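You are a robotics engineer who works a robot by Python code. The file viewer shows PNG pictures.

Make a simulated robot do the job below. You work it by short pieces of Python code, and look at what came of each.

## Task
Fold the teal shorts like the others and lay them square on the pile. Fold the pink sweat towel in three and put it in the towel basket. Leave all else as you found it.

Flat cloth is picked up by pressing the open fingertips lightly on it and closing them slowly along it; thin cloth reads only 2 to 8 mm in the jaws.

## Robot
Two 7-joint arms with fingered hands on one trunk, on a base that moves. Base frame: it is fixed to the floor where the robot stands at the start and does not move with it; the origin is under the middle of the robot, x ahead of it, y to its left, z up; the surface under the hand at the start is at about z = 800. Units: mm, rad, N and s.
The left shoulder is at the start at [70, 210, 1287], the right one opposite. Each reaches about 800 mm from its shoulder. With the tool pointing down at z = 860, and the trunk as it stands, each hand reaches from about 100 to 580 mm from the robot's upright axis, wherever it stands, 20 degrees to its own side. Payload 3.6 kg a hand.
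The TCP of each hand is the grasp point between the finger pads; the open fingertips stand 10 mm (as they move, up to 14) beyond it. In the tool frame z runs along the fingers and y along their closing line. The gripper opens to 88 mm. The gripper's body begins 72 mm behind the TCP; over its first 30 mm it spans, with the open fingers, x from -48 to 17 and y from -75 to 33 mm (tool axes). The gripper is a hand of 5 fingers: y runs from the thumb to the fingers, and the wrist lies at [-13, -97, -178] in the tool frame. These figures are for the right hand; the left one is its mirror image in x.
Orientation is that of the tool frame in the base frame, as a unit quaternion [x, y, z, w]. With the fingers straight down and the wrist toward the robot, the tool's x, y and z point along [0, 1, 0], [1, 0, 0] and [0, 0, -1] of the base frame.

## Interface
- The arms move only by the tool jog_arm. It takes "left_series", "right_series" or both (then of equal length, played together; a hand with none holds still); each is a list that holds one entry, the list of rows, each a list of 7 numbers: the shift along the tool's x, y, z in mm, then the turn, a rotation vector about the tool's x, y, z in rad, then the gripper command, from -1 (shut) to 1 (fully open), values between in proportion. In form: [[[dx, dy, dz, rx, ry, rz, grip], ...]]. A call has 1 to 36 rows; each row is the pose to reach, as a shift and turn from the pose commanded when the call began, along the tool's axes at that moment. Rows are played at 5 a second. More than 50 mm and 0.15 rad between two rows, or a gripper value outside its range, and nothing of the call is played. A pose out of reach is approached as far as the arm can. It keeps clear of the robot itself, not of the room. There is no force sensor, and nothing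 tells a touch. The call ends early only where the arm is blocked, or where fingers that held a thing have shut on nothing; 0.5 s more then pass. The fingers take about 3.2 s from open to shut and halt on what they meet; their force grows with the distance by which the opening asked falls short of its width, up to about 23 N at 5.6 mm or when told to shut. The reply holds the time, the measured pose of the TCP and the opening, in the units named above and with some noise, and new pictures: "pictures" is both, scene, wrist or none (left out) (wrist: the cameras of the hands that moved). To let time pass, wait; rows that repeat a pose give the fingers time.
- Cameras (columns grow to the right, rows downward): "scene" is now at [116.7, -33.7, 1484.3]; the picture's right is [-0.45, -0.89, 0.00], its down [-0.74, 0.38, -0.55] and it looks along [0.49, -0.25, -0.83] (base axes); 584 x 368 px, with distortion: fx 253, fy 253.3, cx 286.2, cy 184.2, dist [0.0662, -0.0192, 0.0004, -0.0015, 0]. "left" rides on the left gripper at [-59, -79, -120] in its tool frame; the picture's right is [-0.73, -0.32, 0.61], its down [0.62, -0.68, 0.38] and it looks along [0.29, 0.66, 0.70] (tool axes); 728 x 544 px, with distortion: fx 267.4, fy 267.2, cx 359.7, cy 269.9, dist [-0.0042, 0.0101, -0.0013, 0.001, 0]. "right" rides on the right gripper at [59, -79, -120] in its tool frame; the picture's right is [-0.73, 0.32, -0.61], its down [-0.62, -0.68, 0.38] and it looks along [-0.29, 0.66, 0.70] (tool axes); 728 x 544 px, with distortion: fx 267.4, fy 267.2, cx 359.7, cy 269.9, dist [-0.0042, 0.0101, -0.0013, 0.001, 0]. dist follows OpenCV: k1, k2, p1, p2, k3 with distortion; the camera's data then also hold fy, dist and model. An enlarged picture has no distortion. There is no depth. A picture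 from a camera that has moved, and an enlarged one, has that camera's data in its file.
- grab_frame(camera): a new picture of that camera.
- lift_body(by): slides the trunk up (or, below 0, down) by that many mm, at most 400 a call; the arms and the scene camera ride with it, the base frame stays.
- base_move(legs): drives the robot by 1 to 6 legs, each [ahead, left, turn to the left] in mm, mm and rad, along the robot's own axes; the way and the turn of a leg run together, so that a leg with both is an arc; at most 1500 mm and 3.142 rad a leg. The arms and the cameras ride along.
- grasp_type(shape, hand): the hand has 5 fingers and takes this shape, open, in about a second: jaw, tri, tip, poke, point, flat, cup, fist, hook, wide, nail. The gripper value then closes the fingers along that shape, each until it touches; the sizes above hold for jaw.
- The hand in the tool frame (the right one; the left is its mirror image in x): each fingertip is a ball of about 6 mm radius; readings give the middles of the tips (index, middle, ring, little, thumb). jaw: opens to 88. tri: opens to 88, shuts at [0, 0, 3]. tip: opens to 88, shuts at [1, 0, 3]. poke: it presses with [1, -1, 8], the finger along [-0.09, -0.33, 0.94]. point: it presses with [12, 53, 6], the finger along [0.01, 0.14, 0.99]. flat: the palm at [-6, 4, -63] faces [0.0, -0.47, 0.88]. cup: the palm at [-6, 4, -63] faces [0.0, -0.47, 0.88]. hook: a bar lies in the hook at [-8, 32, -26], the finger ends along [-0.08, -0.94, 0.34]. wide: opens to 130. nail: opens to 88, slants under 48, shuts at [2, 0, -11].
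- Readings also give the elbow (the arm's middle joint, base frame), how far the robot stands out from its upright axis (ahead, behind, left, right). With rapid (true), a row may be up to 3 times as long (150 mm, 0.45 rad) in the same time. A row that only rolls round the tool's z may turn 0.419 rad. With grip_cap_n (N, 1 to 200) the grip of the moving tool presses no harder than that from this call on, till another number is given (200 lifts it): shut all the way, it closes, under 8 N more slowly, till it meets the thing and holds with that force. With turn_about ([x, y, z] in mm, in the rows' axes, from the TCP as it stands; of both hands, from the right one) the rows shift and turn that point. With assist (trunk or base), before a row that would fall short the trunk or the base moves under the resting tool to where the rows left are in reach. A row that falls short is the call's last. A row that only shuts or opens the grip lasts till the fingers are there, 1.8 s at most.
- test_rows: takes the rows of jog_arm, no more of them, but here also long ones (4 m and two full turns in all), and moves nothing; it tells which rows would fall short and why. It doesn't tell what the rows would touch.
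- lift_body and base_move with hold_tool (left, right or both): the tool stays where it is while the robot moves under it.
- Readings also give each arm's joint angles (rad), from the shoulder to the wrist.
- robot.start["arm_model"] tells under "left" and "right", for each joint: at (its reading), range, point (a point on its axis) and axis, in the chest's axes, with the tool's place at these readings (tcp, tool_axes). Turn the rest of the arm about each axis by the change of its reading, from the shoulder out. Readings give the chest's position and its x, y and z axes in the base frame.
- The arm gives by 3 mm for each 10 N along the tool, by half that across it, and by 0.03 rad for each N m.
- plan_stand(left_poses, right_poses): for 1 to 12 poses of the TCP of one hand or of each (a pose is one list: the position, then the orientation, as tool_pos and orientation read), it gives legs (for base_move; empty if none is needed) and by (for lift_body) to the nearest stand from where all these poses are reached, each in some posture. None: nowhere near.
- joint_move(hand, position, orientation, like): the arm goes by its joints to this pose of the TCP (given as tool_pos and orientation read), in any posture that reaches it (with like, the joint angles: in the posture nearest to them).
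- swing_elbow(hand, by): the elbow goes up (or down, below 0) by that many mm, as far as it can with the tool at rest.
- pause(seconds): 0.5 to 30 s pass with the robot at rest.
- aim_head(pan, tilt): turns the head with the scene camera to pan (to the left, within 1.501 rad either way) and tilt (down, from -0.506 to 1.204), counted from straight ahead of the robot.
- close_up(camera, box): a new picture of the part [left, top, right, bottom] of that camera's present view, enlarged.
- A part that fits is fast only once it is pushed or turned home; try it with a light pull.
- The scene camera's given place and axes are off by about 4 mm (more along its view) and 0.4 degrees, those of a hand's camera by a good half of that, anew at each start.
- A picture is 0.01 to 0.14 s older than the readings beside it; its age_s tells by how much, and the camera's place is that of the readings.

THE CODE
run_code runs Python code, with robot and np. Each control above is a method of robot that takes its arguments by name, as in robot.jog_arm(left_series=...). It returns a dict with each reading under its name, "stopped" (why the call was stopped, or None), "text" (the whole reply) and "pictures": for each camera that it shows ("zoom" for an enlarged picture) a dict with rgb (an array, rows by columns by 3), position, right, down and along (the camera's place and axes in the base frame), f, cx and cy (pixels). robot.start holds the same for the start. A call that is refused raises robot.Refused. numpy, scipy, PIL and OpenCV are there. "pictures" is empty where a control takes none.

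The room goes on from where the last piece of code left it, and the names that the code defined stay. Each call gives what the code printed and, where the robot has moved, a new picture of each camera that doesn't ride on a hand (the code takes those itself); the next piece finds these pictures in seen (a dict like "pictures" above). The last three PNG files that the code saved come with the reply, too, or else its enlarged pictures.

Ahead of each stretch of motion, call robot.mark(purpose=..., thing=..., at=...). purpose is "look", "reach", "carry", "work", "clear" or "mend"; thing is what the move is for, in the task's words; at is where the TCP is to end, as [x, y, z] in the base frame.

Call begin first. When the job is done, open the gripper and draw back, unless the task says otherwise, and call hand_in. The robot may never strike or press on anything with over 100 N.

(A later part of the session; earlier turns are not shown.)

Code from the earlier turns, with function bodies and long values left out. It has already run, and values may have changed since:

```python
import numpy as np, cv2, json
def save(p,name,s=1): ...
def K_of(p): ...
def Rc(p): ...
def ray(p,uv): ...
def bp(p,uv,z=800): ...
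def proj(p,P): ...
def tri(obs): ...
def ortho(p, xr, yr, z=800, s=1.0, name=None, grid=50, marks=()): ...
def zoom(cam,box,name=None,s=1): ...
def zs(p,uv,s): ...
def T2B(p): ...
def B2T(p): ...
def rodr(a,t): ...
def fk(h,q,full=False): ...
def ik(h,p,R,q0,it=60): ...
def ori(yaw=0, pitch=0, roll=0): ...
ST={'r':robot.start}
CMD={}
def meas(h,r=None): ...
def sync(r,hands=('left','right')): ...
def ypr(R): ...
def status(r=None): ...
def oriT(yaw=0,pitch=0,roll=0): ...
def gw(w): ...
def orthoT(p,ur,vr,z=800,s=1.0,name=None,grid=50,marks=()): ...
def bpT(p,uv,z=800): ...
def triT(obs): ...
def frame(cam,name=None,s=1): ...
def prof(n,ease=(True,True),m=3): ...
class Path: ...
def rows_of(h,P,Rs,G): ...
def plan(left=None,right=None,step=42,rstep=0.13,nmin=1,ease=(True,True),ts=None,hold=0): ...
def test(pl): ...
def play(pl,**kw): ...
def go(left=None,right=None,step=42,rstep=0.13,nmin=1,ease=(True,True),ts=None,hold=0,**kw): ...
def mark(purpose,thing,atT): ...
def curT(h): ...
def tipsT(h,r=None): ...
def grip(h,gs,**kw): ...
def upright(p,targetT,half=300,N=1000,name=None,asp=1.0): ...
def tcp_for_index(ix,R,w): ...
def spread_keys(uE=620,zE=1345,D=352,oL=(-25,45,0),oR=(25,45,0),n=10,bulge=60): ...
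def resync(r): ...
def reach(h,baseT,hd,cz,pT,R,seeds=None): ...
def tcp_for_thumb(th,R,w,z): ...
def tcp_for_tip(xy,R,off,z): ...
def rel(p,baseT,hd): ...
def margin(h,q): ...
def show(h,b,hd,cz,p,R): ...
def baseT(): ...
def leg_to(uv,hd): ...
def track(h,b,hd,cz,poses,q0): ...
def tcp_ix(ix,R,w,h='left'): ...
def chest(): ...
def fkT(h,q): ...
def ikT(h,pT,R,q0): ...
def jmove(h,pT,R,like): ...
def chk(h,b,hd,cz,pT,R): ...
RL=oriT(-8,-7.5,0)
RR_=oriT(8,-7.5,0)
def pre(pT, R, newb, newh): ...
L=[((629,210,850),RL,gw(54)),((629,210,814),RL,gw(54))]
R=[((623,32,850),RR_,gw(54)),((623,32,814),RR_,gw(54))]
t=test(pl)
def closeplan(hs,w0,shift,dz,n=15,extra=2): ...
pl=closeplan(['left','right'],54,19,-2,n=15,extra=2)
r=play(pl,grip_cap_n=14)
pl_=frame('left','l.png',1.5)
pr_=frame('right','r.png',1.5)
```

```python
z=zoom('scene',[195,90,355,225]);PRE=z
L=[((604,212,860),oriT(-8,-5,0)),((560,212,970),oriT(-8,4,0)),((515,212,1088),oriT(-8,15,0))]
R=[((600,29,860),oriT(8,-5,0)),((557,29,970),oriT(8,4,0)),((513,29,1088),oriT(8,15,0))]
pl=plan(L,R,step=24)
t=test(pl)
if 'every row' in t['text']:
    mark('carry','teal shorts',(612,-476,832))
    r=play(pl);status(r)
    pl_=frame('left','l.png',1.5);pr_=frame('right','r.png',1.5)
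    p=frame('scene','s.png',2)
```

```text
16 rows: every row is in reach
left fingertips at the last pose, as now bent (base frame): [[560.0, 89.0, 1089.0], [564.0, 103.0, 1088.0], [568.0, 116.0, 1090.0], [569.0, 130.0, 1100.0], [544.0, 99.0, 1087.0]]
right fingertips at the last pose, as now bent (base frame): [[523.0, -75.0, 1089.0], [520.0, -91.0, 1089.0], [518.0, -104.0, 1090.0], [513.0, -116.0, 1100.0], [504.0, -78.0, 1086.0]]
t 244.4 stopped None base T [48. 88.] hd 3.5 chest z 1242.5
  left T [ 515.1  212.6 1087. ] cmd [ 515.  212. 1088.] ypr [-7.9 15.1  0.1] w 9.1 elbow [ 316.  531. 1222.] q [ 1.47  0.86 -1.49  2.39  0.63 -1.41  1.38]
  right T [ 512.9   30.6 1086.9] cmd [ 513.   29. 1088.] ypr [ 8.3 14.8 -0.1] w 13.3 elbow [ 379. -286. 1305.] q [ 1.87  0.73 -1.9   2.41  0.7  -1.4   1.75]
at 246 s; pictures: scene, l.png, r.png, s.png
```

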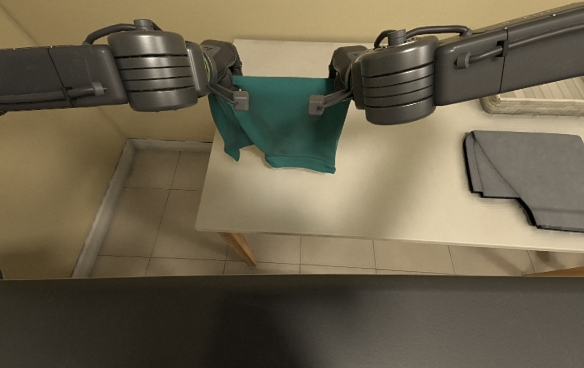

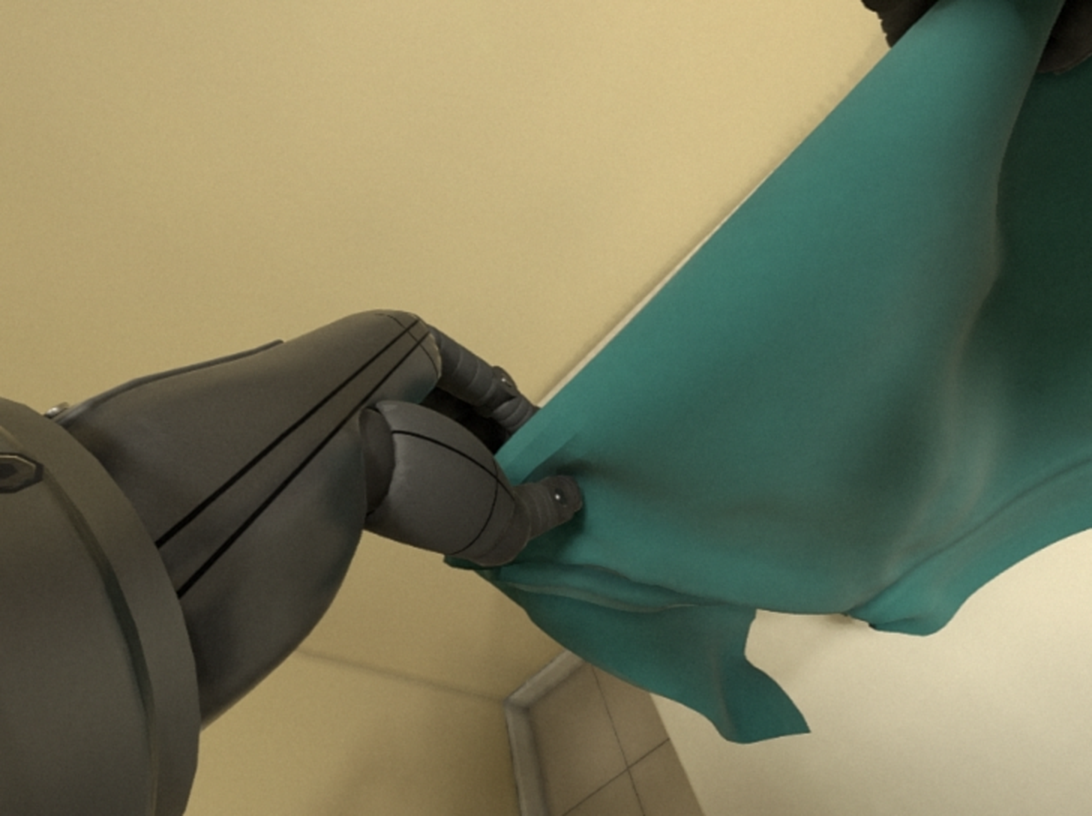

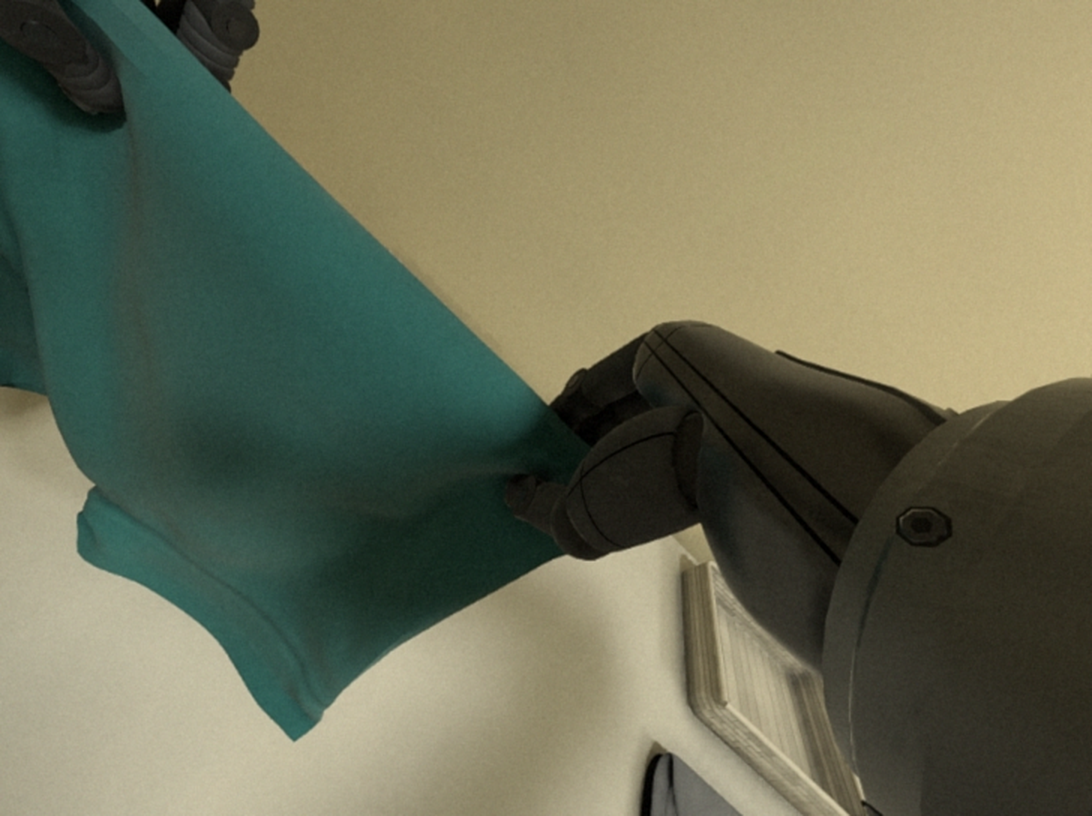

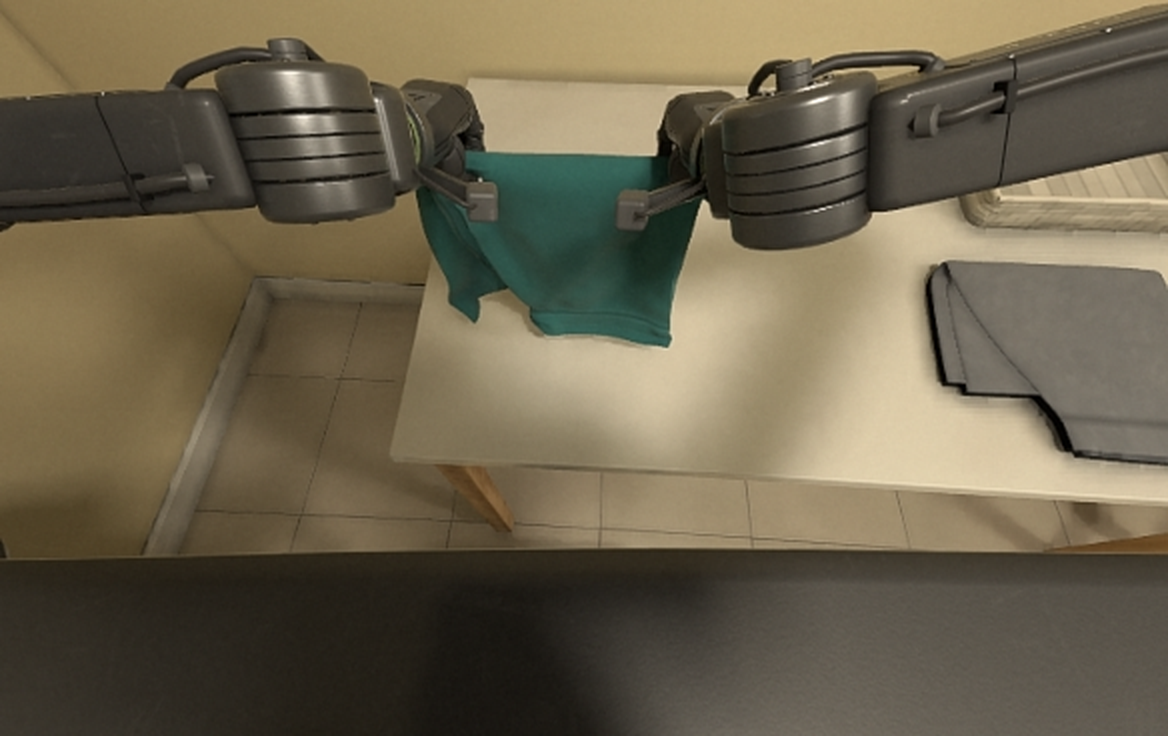

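```python
print('waist right',triT([zs(p,(669,346),2),zs(pr_,(296,740),1.5)]))
print('waist left',triT([zs(p,(545,334),2),zs(pr_,(80,553),1.5),zs(pl_,(930,634),1.5)]))
print('hem tip',triT([zs(p,(474,322),2),zs(pl_,(808,732),1.5)]))
print('hem 2',triT([zs(p,(450,302),2),zs(pl_,(733,742),1.5)]))
for b,cz in [((-40,120),1242),((-55,120),1242),((-55,120),1215),((-45,120),1265)]:
    print('base',b,cz)
    for (u,z,pt) in [(385,1075,12),(380,1060,10),(400,1030,5),(620,835,-8),(650,850,-3)]:
        print('  ',u,z,pt,chk('left',b,0,cz,(u,212,z),oriT(-8,pt,0)))
```

```text
waist right (array([465. ,  -1.5, 884.2]), [1.6, 1.6])
waist left (array([473.2, 147.9, 884.4]), [1.9, 3.4, 3.5])
hem tip (array([451.1, 219.9, 944.3]), [4.0, 4.0])
hem 2 (array([454.3, 240.6, 975.9]), [3.7, 3.7])
base (-40, 120) 1242
   385 1075 12 (np.float64(1.2), np.float64(0.005), [1.86, 0.76, -1.92, 2.49, 0.72, -1.39, 1.76])
   380 1060 10 (np.float64(0.3), np.float64(0.001), [1.83, 0.75, -1.94, 2.49, 0.7, -1.39, 1.76])
   400 1030 5 (np.float64(0.2), np.float64(0.0), [1.6, 0.77, -1.78, 2.37, 0.71, -1.39, 1.58])
   620 835 -8 (np.float64(0.0), np.float64(0.0), [1.2, 0.21, -1.65, 0.8, 1.08, -0.79, 0.67])
   650 850 -3 (np.float64(0.2), np.float64(0.001), [1.22, 0.17, -1.63, 0.69, 1.07, -0.71, 0.63])
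base (-55, 120) 1242
   385 1075 12 (np.float64(0.0), np.float64(0.0), [1.79, 0.78, -1.85, 2.45, 0.7, -1.39, 1.68])
   380 1060 10 (np.float64(0.0), np.float64(0.0), [1.75, 0.77, -1.86, 2.44, 0.7, -1.39, 1.68])
   400 1030 5 (np.float64(0.1), np.float64(0.0), [1.53, 0.78, -1.7, 2.31, 0.71, -1.39, 1.51])
   620 835 -8 (np.float64(0.0), np.float64(0.0), [1.2, 0.13, -1.62, 0.63, 1.16, -0.76, 0.54])
   650 850 -3 (np.float64(0.3), np.float64(0.001), [1.21, 0.05, -1.59, 0.45, 1.19, -0.67, 0.43])
base (-55, 120) 1215
   385 1075 12 (np.float64(0.0), np.float64(0.0), [1.87, 0.78, -1.82, 2.45, 0.81, -1.39, 1.66])
   380 1060 10 (np.float64(0.0), np.float64(0.0), [1.83, 0.78, -1.83, 2.45, 0.81, -1.39, 1.66])
   400 1030 5 (np.float64(0.1), np.float64(0.0), [1.64, 0.78, -1.71, 2.32, 0.81, -1.39, 1.51])
   620 835 -8 (np.float64(0.1), np.float64(0.0), [1.24, 0.19, -1.61, 0.75, 1.13, -0.83, 0.6])
   650 850 -3 (np.float64(0.0), np.float64(0.0), [1.25, 0.13, -1.59, 0.62, 1.14, -0.74, 0.53])
base (-45, 120) 1265
   385 1075 12 (np.float64(0.1), np.float64(0.0), [1.78, 0.76, -1.94, 2.47, 0.62, -1.39, 1.76])
   380 1060 10 (np.float64(0.1), np.float64(0.0), [1.74, 0.75, -1.95, 2.47, 0.61, -1.39, 1.76])
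   400 1030 5 (np.float64(0.1), np.float64(0.0), [1.48, 0.78, -1.74, 2.33, 0.63, -1.39, 1.55])
   620 835 -8 (np.float64(0.0), np.float64(0.0), [1.16, 0.13, -1.64, 0.63, 1.14, -0.72, 0.57])
   650 850 -3 (np.float64(0.3), np.float64(0.001), [1.17, 0.06, -1.62, 0.46, 1.17, -0.63, 0.47])
at 246 s; pictures: none, as the robot has not moved
```

```python
r=robot.base_move(legs=[leg_to((-38,88-690),3.5)]);ST['r']=r;resync(r)
p=frame('scene','s.png',2)
pl_=frame('left','l.png',1.5);pr_=frame('right','r.png',1.5)
```

```text
t 251.2 stopped None base T [ -42. -599.] hd 3.4 chest z 1242.6
  left T [ 425.2 -475.3 1087.2] cmd [ 425.2 -475.3 1087.2] ypr [-7.9 15.1  0.1] w 9.1 elbow [ 226. -158. 1222.] q [ 1.47  0.86 -1.49  2.39  0.63 -1.41  1.38]
  right T [ 423.5 -657.7 1087.2] cmd [ 423.5 -657.7 1087.2] ypr [ 8.4 14.8 -0.1] w 13.3 elbow [ 290. -974. 1305.] q [ 1.87  0.74 -1.9   2.41  0.7  -1.4   1.75]
at 252 s; pictures: scene, s.png, l.png, r.png
```

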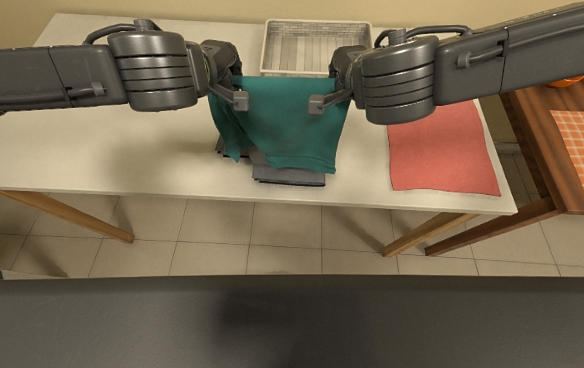

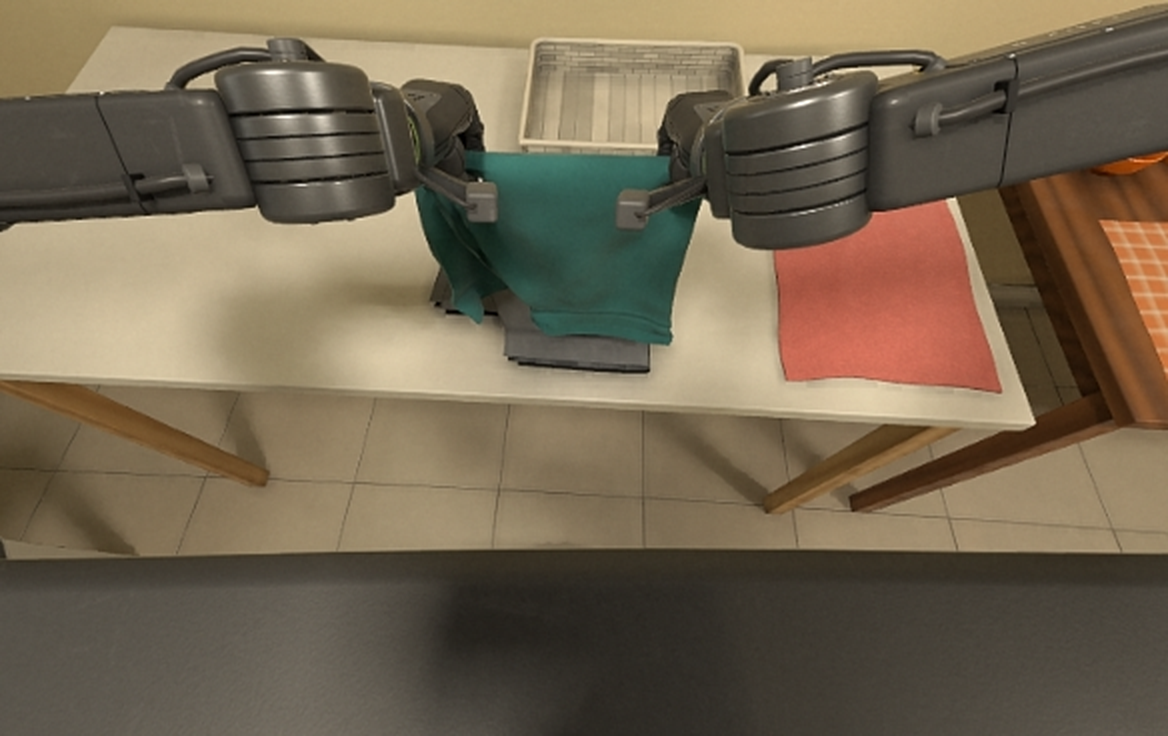

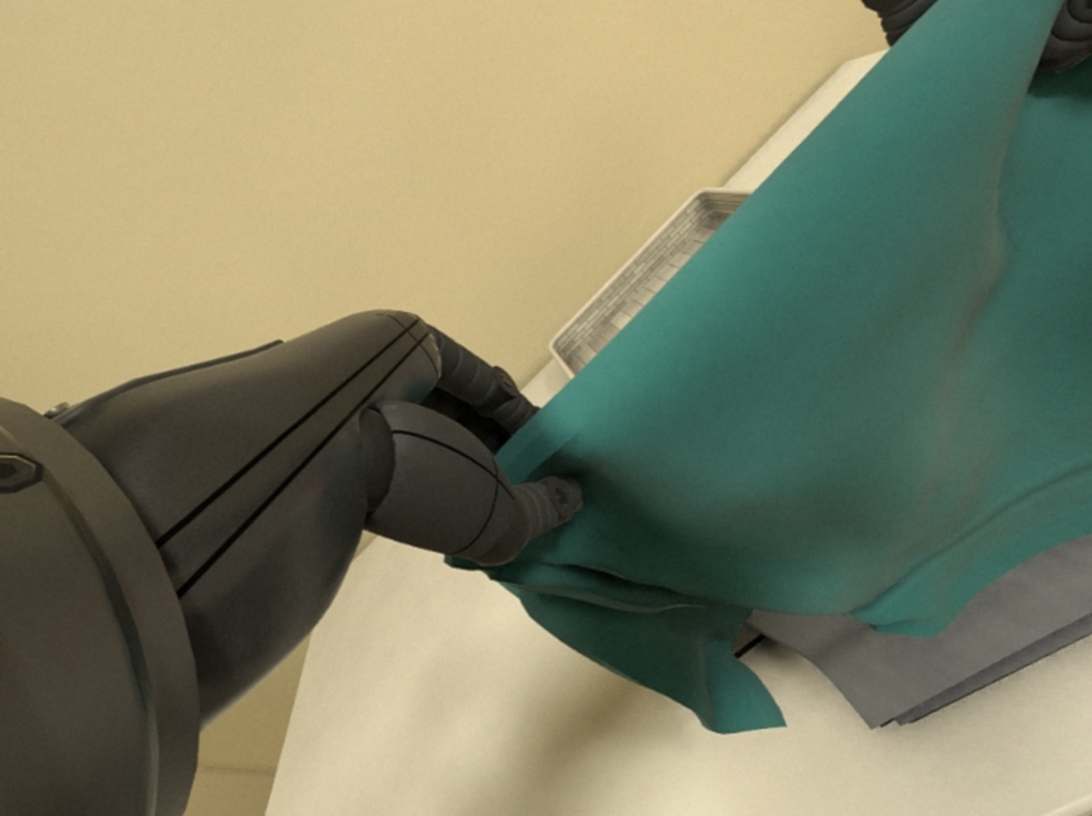

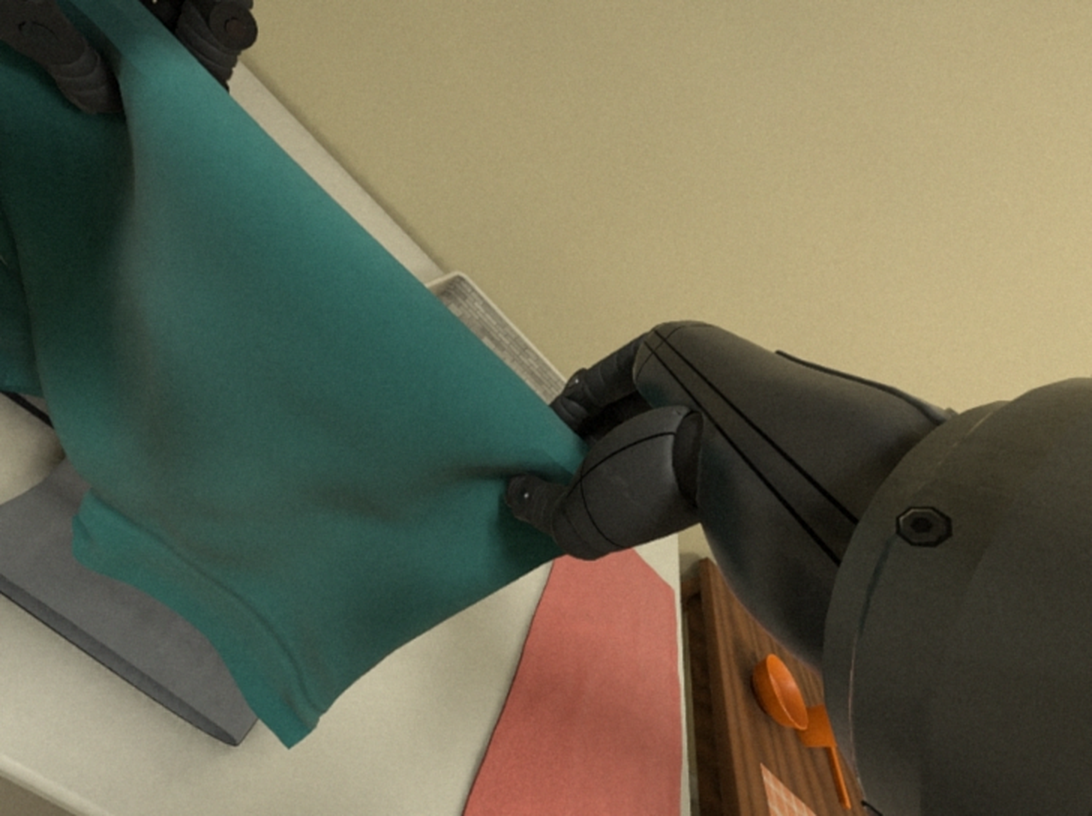

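```python
print('pile waist right',triT([zs(p,(649,369),2),zs(pr_,(237,744),1.5)]),bpT(pr_,(237/1.5,744/1.5),812),bpT(p,(649/2,369/2),812))
print('pile waist left',triT([zs(p,(506,356),2),zs(pl_,(872,727),1.5)]),bpT(pl_,(872/1.5,727/1.5),816))
print('waist right',triT([zs(p,(670,344),2),zs(pr_,(291,747),1.5)]))
print('waist left',triT([zs(p,(548,334),2),zs(pr_,(75,555),1.5),zs(pl_,(930,635),1.5)]))
print('hem tip',triT([zs(p,(478,323),2),zs(pl_,(786,726),1.5)]))
z=zoom('scene',[190,60,360,200],'z.png',2)
print('basket FL',triT([zs(p,(522,148),2),zs(pl_,(552,347),1.5)]))
print('basket BL',triT([zs(p,(534,41),2),zs(pl_,(700,190),1.5)]))
print('basket BR',triT([zs(p,(740,46),2),zs(pr_,(460,273),1.5)]))
```

```text
pile waist right (array([ 373.9, -674.2,  821.8]), [0.8, 0.8]) [ 375.54746892 -675.30983435  812.        ] [ 378.13361608 -677.01392528  812.        ]
pile waist left (array([ 373.2, -483.9,  839.5]), [1.6, 1.6]) [ 377.01168318 -479.85049994  816.        ]
waist right (array([ 369.9, -686.7,  898.9]), [2.8, 2.8])
waist left (array([ 382.9, -540.6,  885.2]), [1.4, 2.2, 3.4])
hem tip (array([ 372.4, -461.6,  922.9]), [1.4, 1.4])
basket FL (array([ 434.9, -518.8, 1118.9]), [7.7, 7.7])
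basket BL (array([ 414.6, -551.2, 1173.8]), [38.4, 38.4])
basket BR (array([ 277.5, -637.3, 1249.9]), [48.0, 48.0])
at 253 s; pictures: z.png
```

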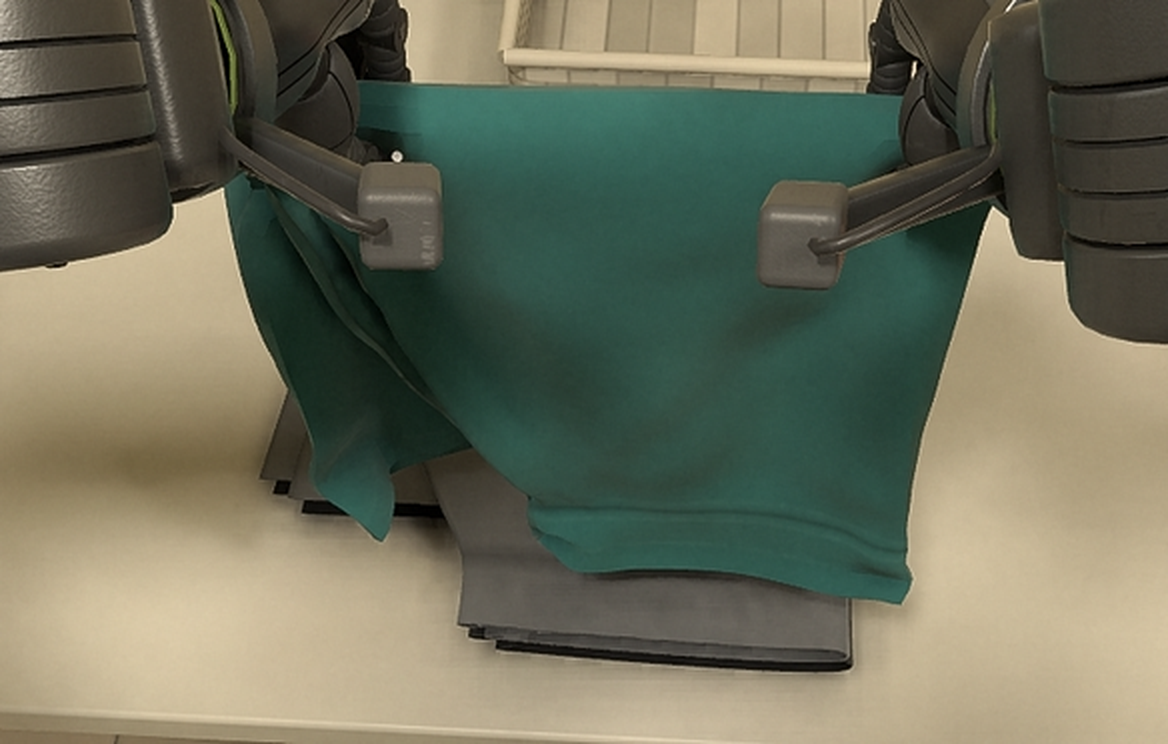

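```python
p=frame('scene')
orthoT(p,(280,1100),(-1250,-50),z=801,s=1.0,name='o.png')
zr=zoom('right',[0,260,260,544],'zr.png',1.5)
zl=zoom('left',[440,330,728,544],'zl.png',1.5)
```

```text
at 253 s; pictures: o.png, zr.png, zl.png
```

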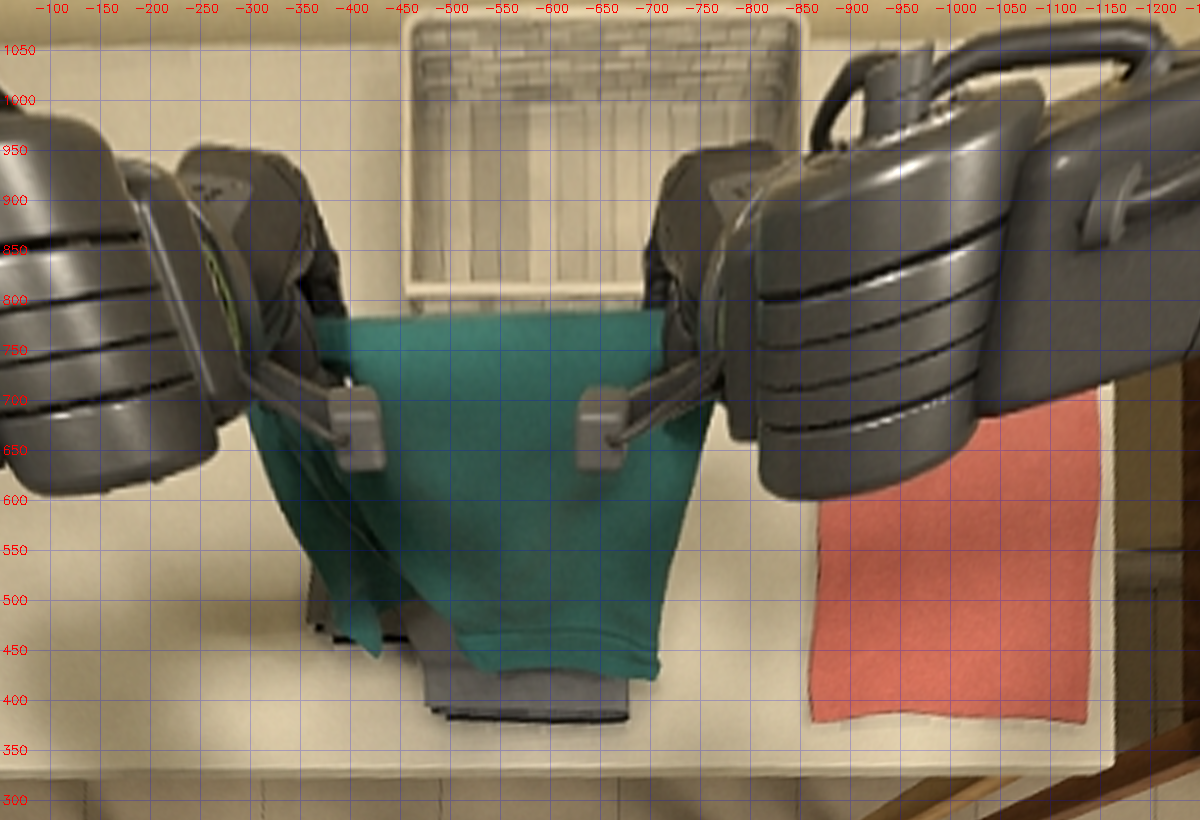

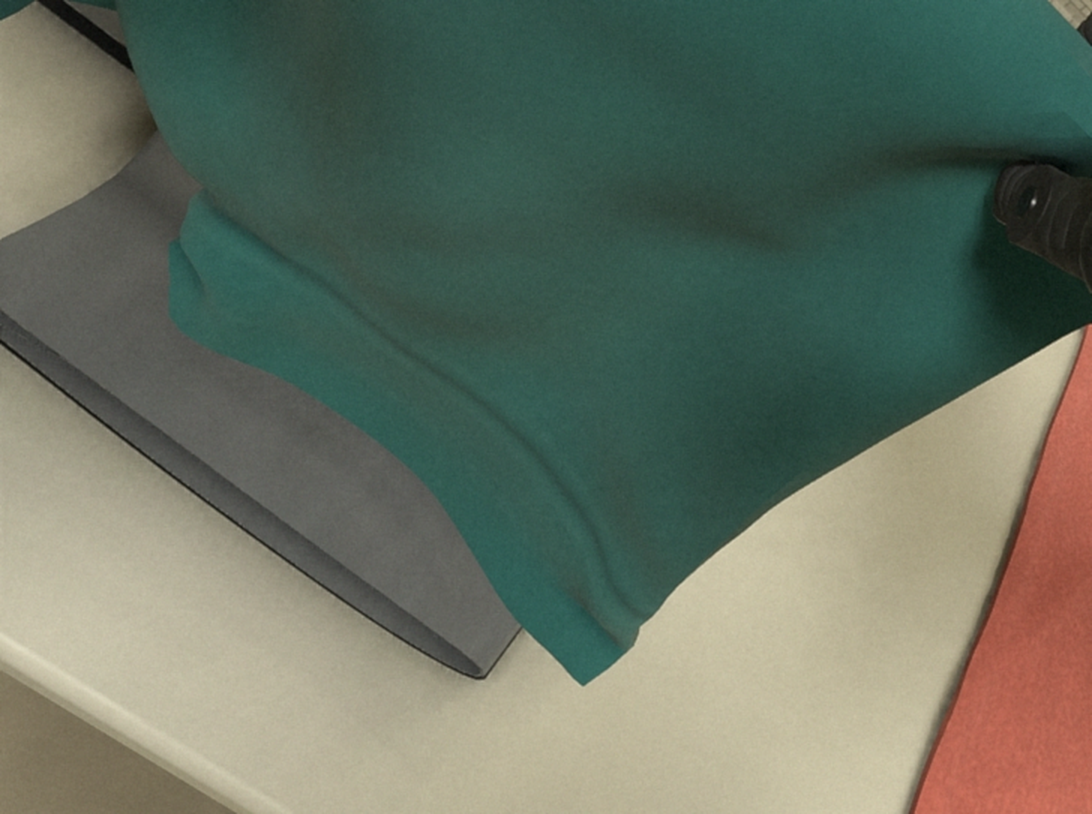

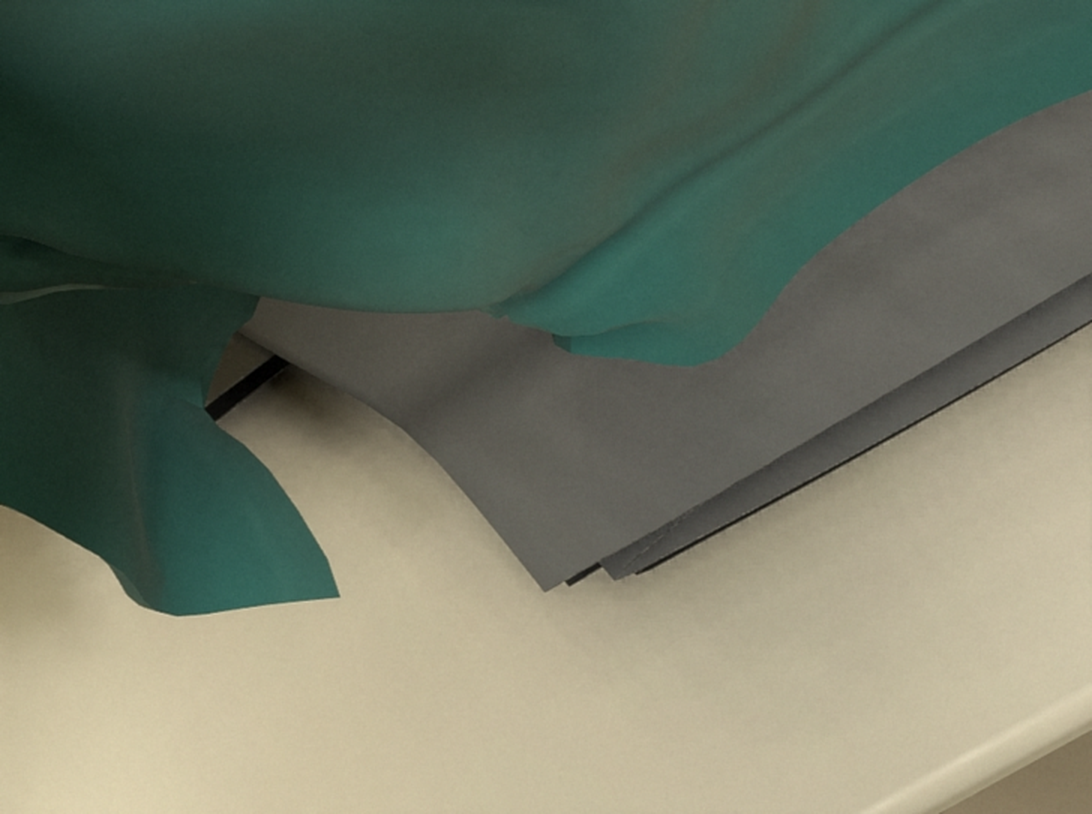

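```python
vL,vR=-460,-643
L=[((403,vL,1056),oriT(-8,10,0)),((420,vL,1020),oriT(-8,5,0)),((450,vL,984),oriT(-8,1,0))]
R=[((401,vR,1056),oriT(8,10,0)),((418,vR,1020),oriT(8,5,0)),((448,vR,984),oriT(8,1,0))]
pl=plan(L,R,step=15)
t=test(pl)
if 'every row' in t['text']:
    r=play(pl);status(r)
    pl_=frame('left','l.png',1.5);pr_=frame('right','r.png',1.5)
    z=zoom('scene',[190,80,360,210],'z.png',2)
```

```text
13 rows: every row is in reach
left fingertips at the last pose, as now bent (base frame): [[352.0, -553.0, 980.0], [355.0, -539.0, 981.0], [357.0, -525.0, 983.0], [361.0, -513.0, 994.0], [337.0, -545.0, 983.0]]
right fingertips at the last pose, as now bent (base frame): [[314.0, -719.0, 981.0], [312.0, -733.0, 982.0], [308.0, -748.0, 984.0], [308.0, -760.0, 995.0], [297.0, -721.0, 984.0]]
t 256.3 stopped None base T [ -42. -599.] hd 3.4 chest z 1243.1
  left T [ 450.  -459.7  983.3] cmd [ 450. -460.  984.] ypr [-8.1  1.1 -0.1] w 8.7 elbow [ 238. -169. 1220.] q [ 1.5   0.8  -1.77  2.11  0.74 -1.15  1.34]
  right T [ 447.9 -642.1  983.8] cmd [ 448. -643.  984.] ypr [ 8.2  1.1 -0.1] w 10.6 elbow [ 318. -931. 1289.] q [ 1.79  0.57 -2.1   2.12  0.78 -1.14  1.76]
at 256 s; pictures: scene, l.png, r.png, z.png
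```

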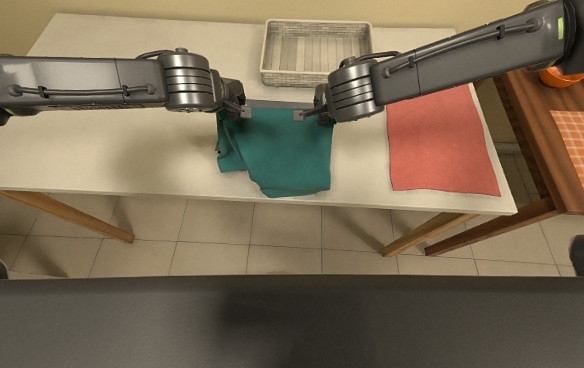

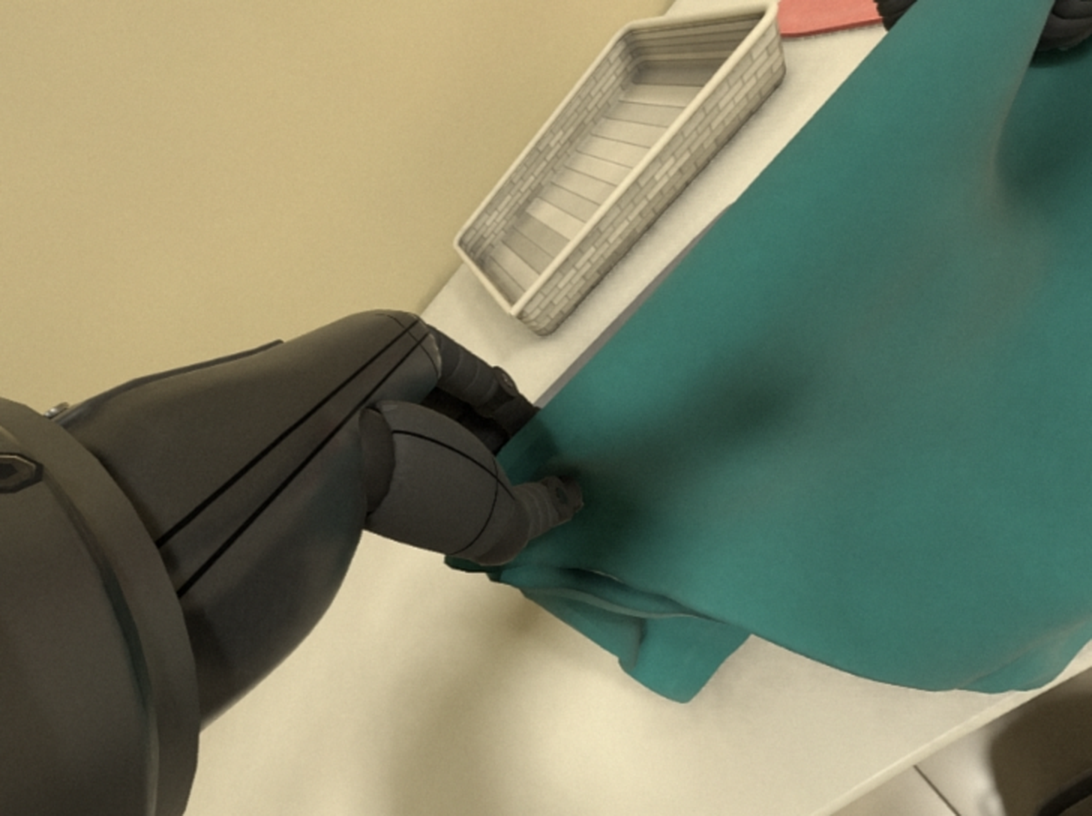

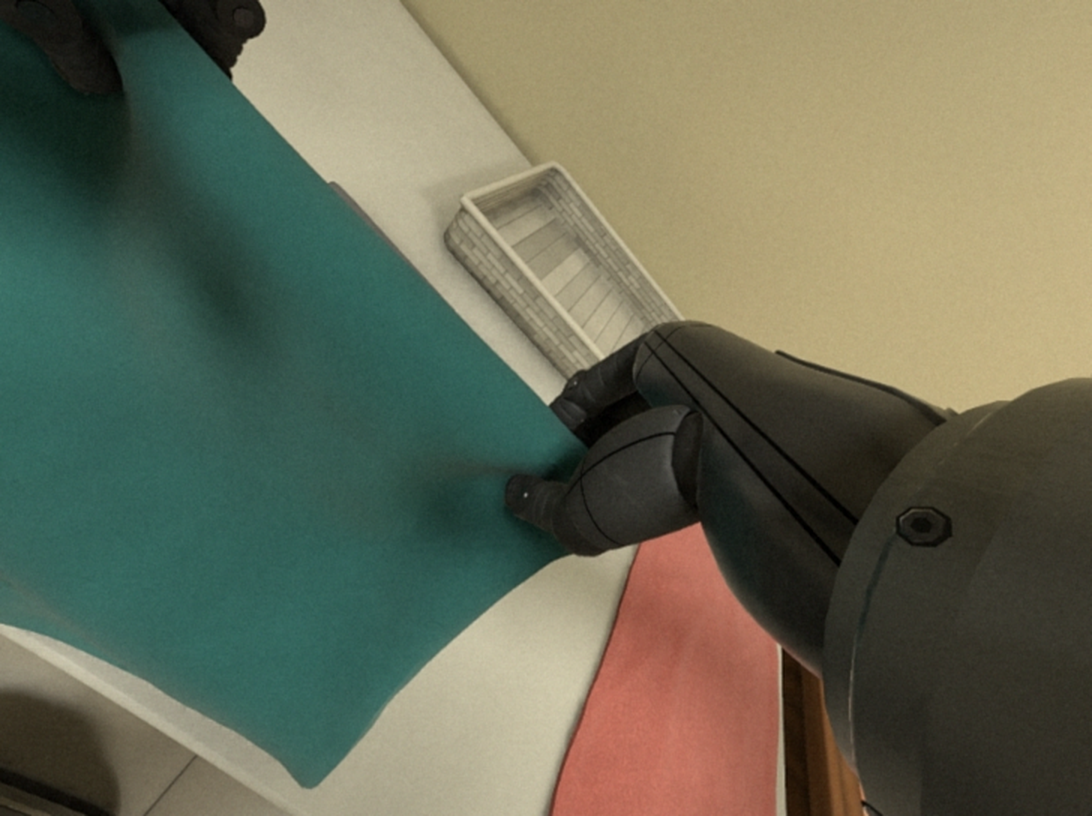

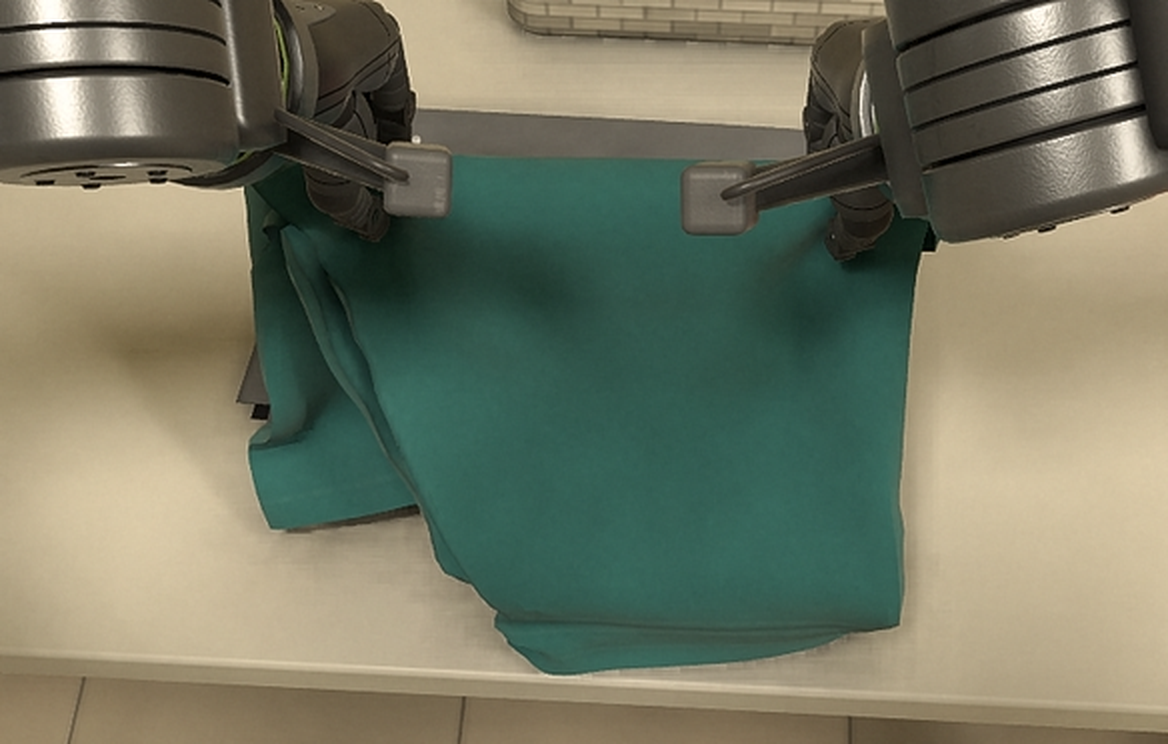

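```python
def zb(z,uv,s,h): return bpT(z,(np.array(uv)+0.5)/s-0.5,h).round(0)
print('pile far',[zb(z,uv,2,816) for uv in [(430,110),(600,117),(800,127)]])
print('pile far R cam',zb(pr_,(333,183),1.5,816),'L cam',zb(pl_,(735,203),1.5,816))
print('hem corner',triT([zs(z,(272,528),2),zs(pl_,(686,701),1.5)]))
print('waist right',triT([zs(z,(899,626),2),zs(pr_,(310,787),1.5)]))
print('waist left',zb(z,(550,673),2,830),zb(z,(550,673),2,850))
BL=dict(pl_);BR=dict(pr_);BS=frame('scene')
print('basket FL',triT([zs(pl_,(513,312),1.5),zs(pr_,(463,198),1.5)]))
print('basket BL',triT([zs(pl_,(456,244),1.5),zs(pr_,(554,165),1.5)]))
print('basket FL bottom',zb(pl_,(545,335),1.5,801),zb(pr_,(445,240),1.5,801))
```

```text
pile far [array([ 664., -435.,  816.]), array([ 664., -530.,  816.]), array([ 663., -640.,  816.])]
pile far R cam [ 658. -394.  816.] L cam [ 652. -687.  816.]
hem corner (array([ 390.2, -397.4,  827.9]), [1.6, 1.6])
waist right (array([ 346. , -683.3,  851. ]), [1.1, 1.1])
waist left [ 324. -532.  830.] [ 316. -534.  850.]
basket FL (array([ 718.4, -477.2,  873.1]), [1.4, 1.4])
basket BL (array([ 941.8, -480.1,  874.3]), [2.8, 2.8])
basket FL bottom [ 748. -478.  801.] [ 744. -477.  801.]
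at 256 s; pictures: none, as the robot has not moved
```

```python
L=[((485,vL,988),oriT(-8,0,0)),((512,vL,978),oriT(-8,-1,0))]
R=[((483,vR,988),oriT(8,0,0)),((510,vR,978),oriT(8,-1,0))]
pl=plan(L,R,step=13)
t=test(pl)
if 'every row' in t['text']:
    r=play(pl);status(r)
    pl_=frame('left','l.png',1.5);pr_=frame('right','r.png',1.5)
    z=zoom('scene',[190,80,360,210],'z.png',2)
```

```text
9 rows: every row is in reach
left fingertips at the last pose, as now bent (base frame): [[412.0, -566.0, 974.0], [415.0, -553.0, 975.0], [417.0, -538.0, 977.0], [422.0, -526.0, 988.0], [396.0, -557.0, 977.0]]
right fingertips at the last pose, as now bent (base frame): [[375.0, -732.0, 975.0], [372.0, -747.0, 976.0], [369.0, -760.0, 977.0], [368.0, -772.0, 989.0], [358.0, -734.0, 977.0]]
t 258.6 stopped None base T [ -42. -599.] hd 3.4 chest z 1242.0
  left T [ 512.1 -459.9  977.9] cmd [ 512. -460.  978.] ypr [-7.9 -1.   0.1] w 8.7 elbow [ 261. -196. 1223.] q [ 1.52  0.69 -1.77  1.83  0.88 -1.04  1.18]
  right T [ 509.9 -642.4  977.6] cmd [ 510. -643.  978.] ypr [ 8.  -1.  -0.2] w 10.6 elbow [ 325. -916. 1285.] q [ 1.78  0.52 -2.1   1.86  0.92 -0.99  1.56]
at 259 s; pictures: scene, l.png, r.png, z.png
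```

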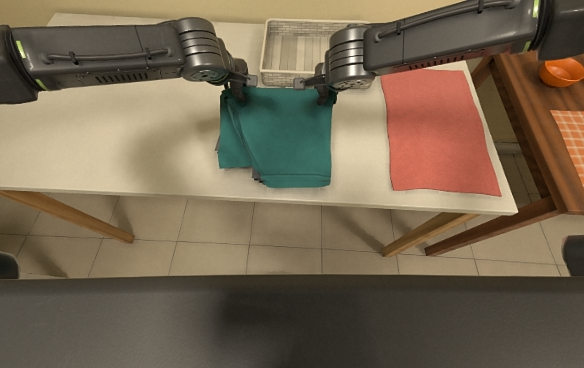

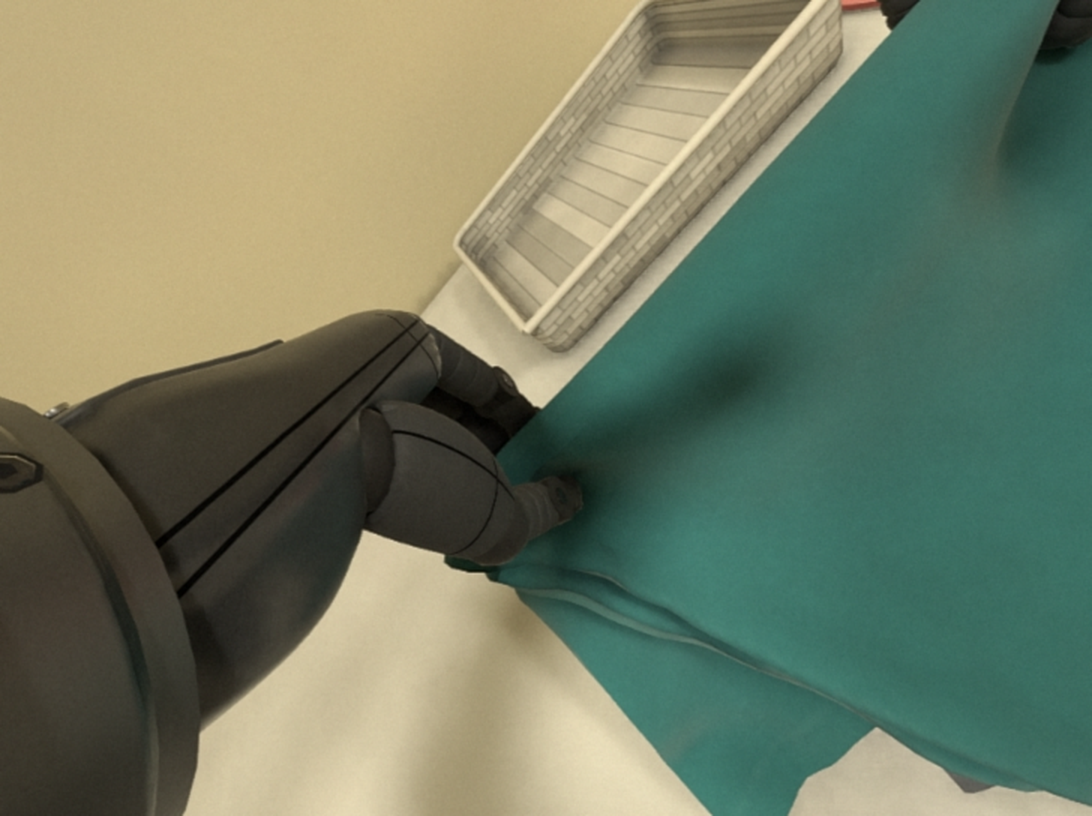

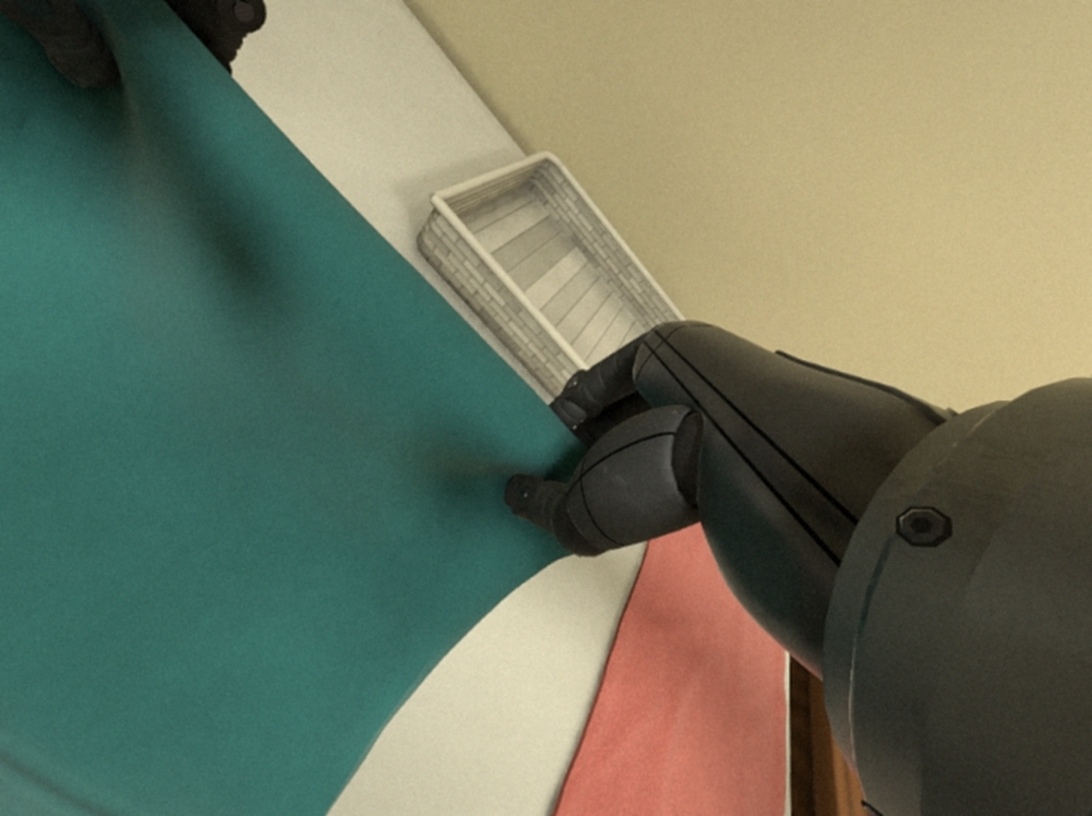

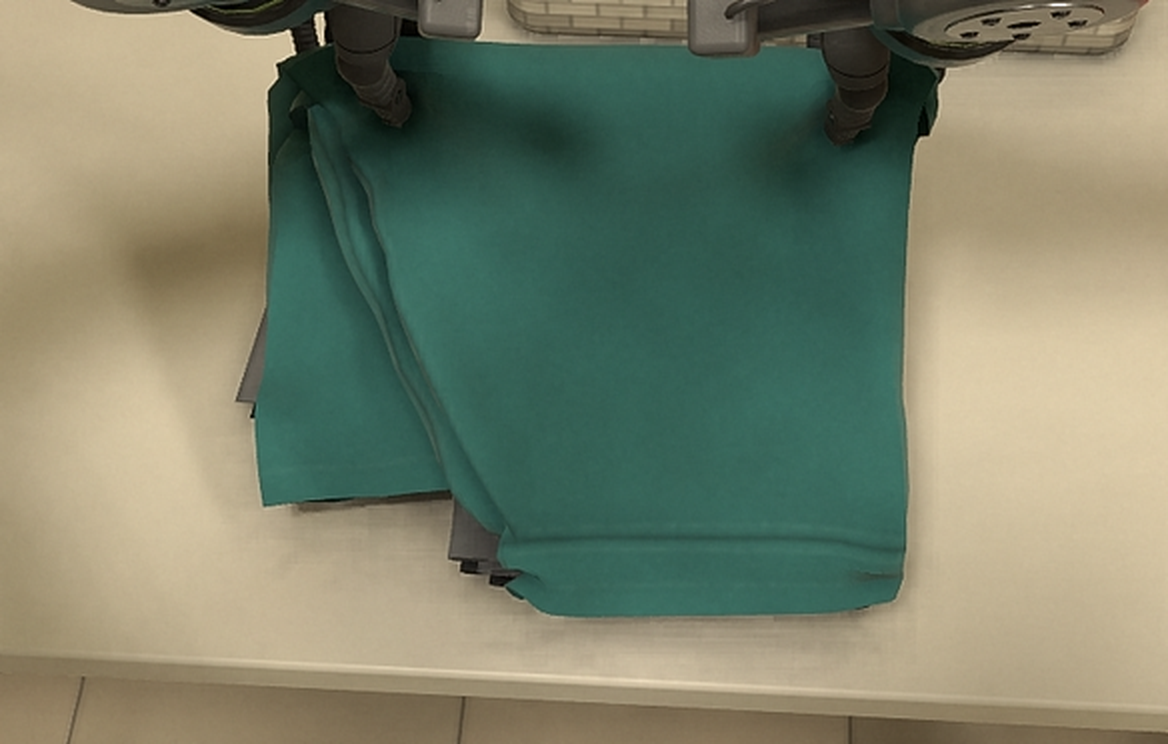

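```python
print('pile waist left',zb(z,(450,557),2,816),'hem',zb(z,(263,505),2,822),'waist',zb(z,(560,615),2,830),zb(z,(897,598),2,830))
L=[((560,vL,955),oriT(-8,-4,0)),((590,vL,912),oriT(-8,-7,0))]
R=[((558,vR,955),oriT(8,-4,0)),((588,vR,912),oriT(8,-7,0))]
pl=plan(L,R,step=15)
t=test(pl)
if 'every row' in t['text']:
    r=play(pl);status(r)
    pl_=frame('left','l.png',1.5);pr_=frame('right','r.png',1.5)
    z=zoom('scene',[190,80,360,210],'z.png',2)
```

```text
pile waist left [ 386. -479.  816.] hem [ 406. -388.  822.] waist [ 353. -535.  830.] [ 370. -687.  830.]
11 rows: every row is in reach
left fingertips at the last pose, as now bent (base frame): [[488.0, -583.0, 907.0], [491.0, -569.0, 908.0], [493.0, -555.0, 910.0], [499.0, -543.0, 921.0], [473.0, -574.0, 912.0]]
right fingertips at the last pose, as now bent (base frame): [[451.0, -749.0, 907.0], [448.0, -764.0, 909.0], [445.0, -777.0, 910.0], [446.0, -789.0, 922.0], [433.0, -751.0, 912.0]]
t 261.1 stopped None base T [ -42. -599.] hd 3.4 chest z 1244.3
  left T [ 590.5 -460.   912. ] cmd [ 590. -460.  912.] ypr [-8.2 -6.7 -0.2] w 8.7 elbow [ 296. -262. 1191.] q [ 1.4   0.44 -1.77  1.25  1.1  -0.87  0.84]
  right T [ 588.1 -642.5  911.6] cmd [ 588. -643.  912.] ypr [ 7.9 -7.1 -0.2] w 10.6 elbow [ 343. -864. 1236.] q [ 1.59  0.34 -2.09  1.31  1.18 -0.79  1.18]
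at 261 s; pictures: scene, l.png, r.png, z.png
```

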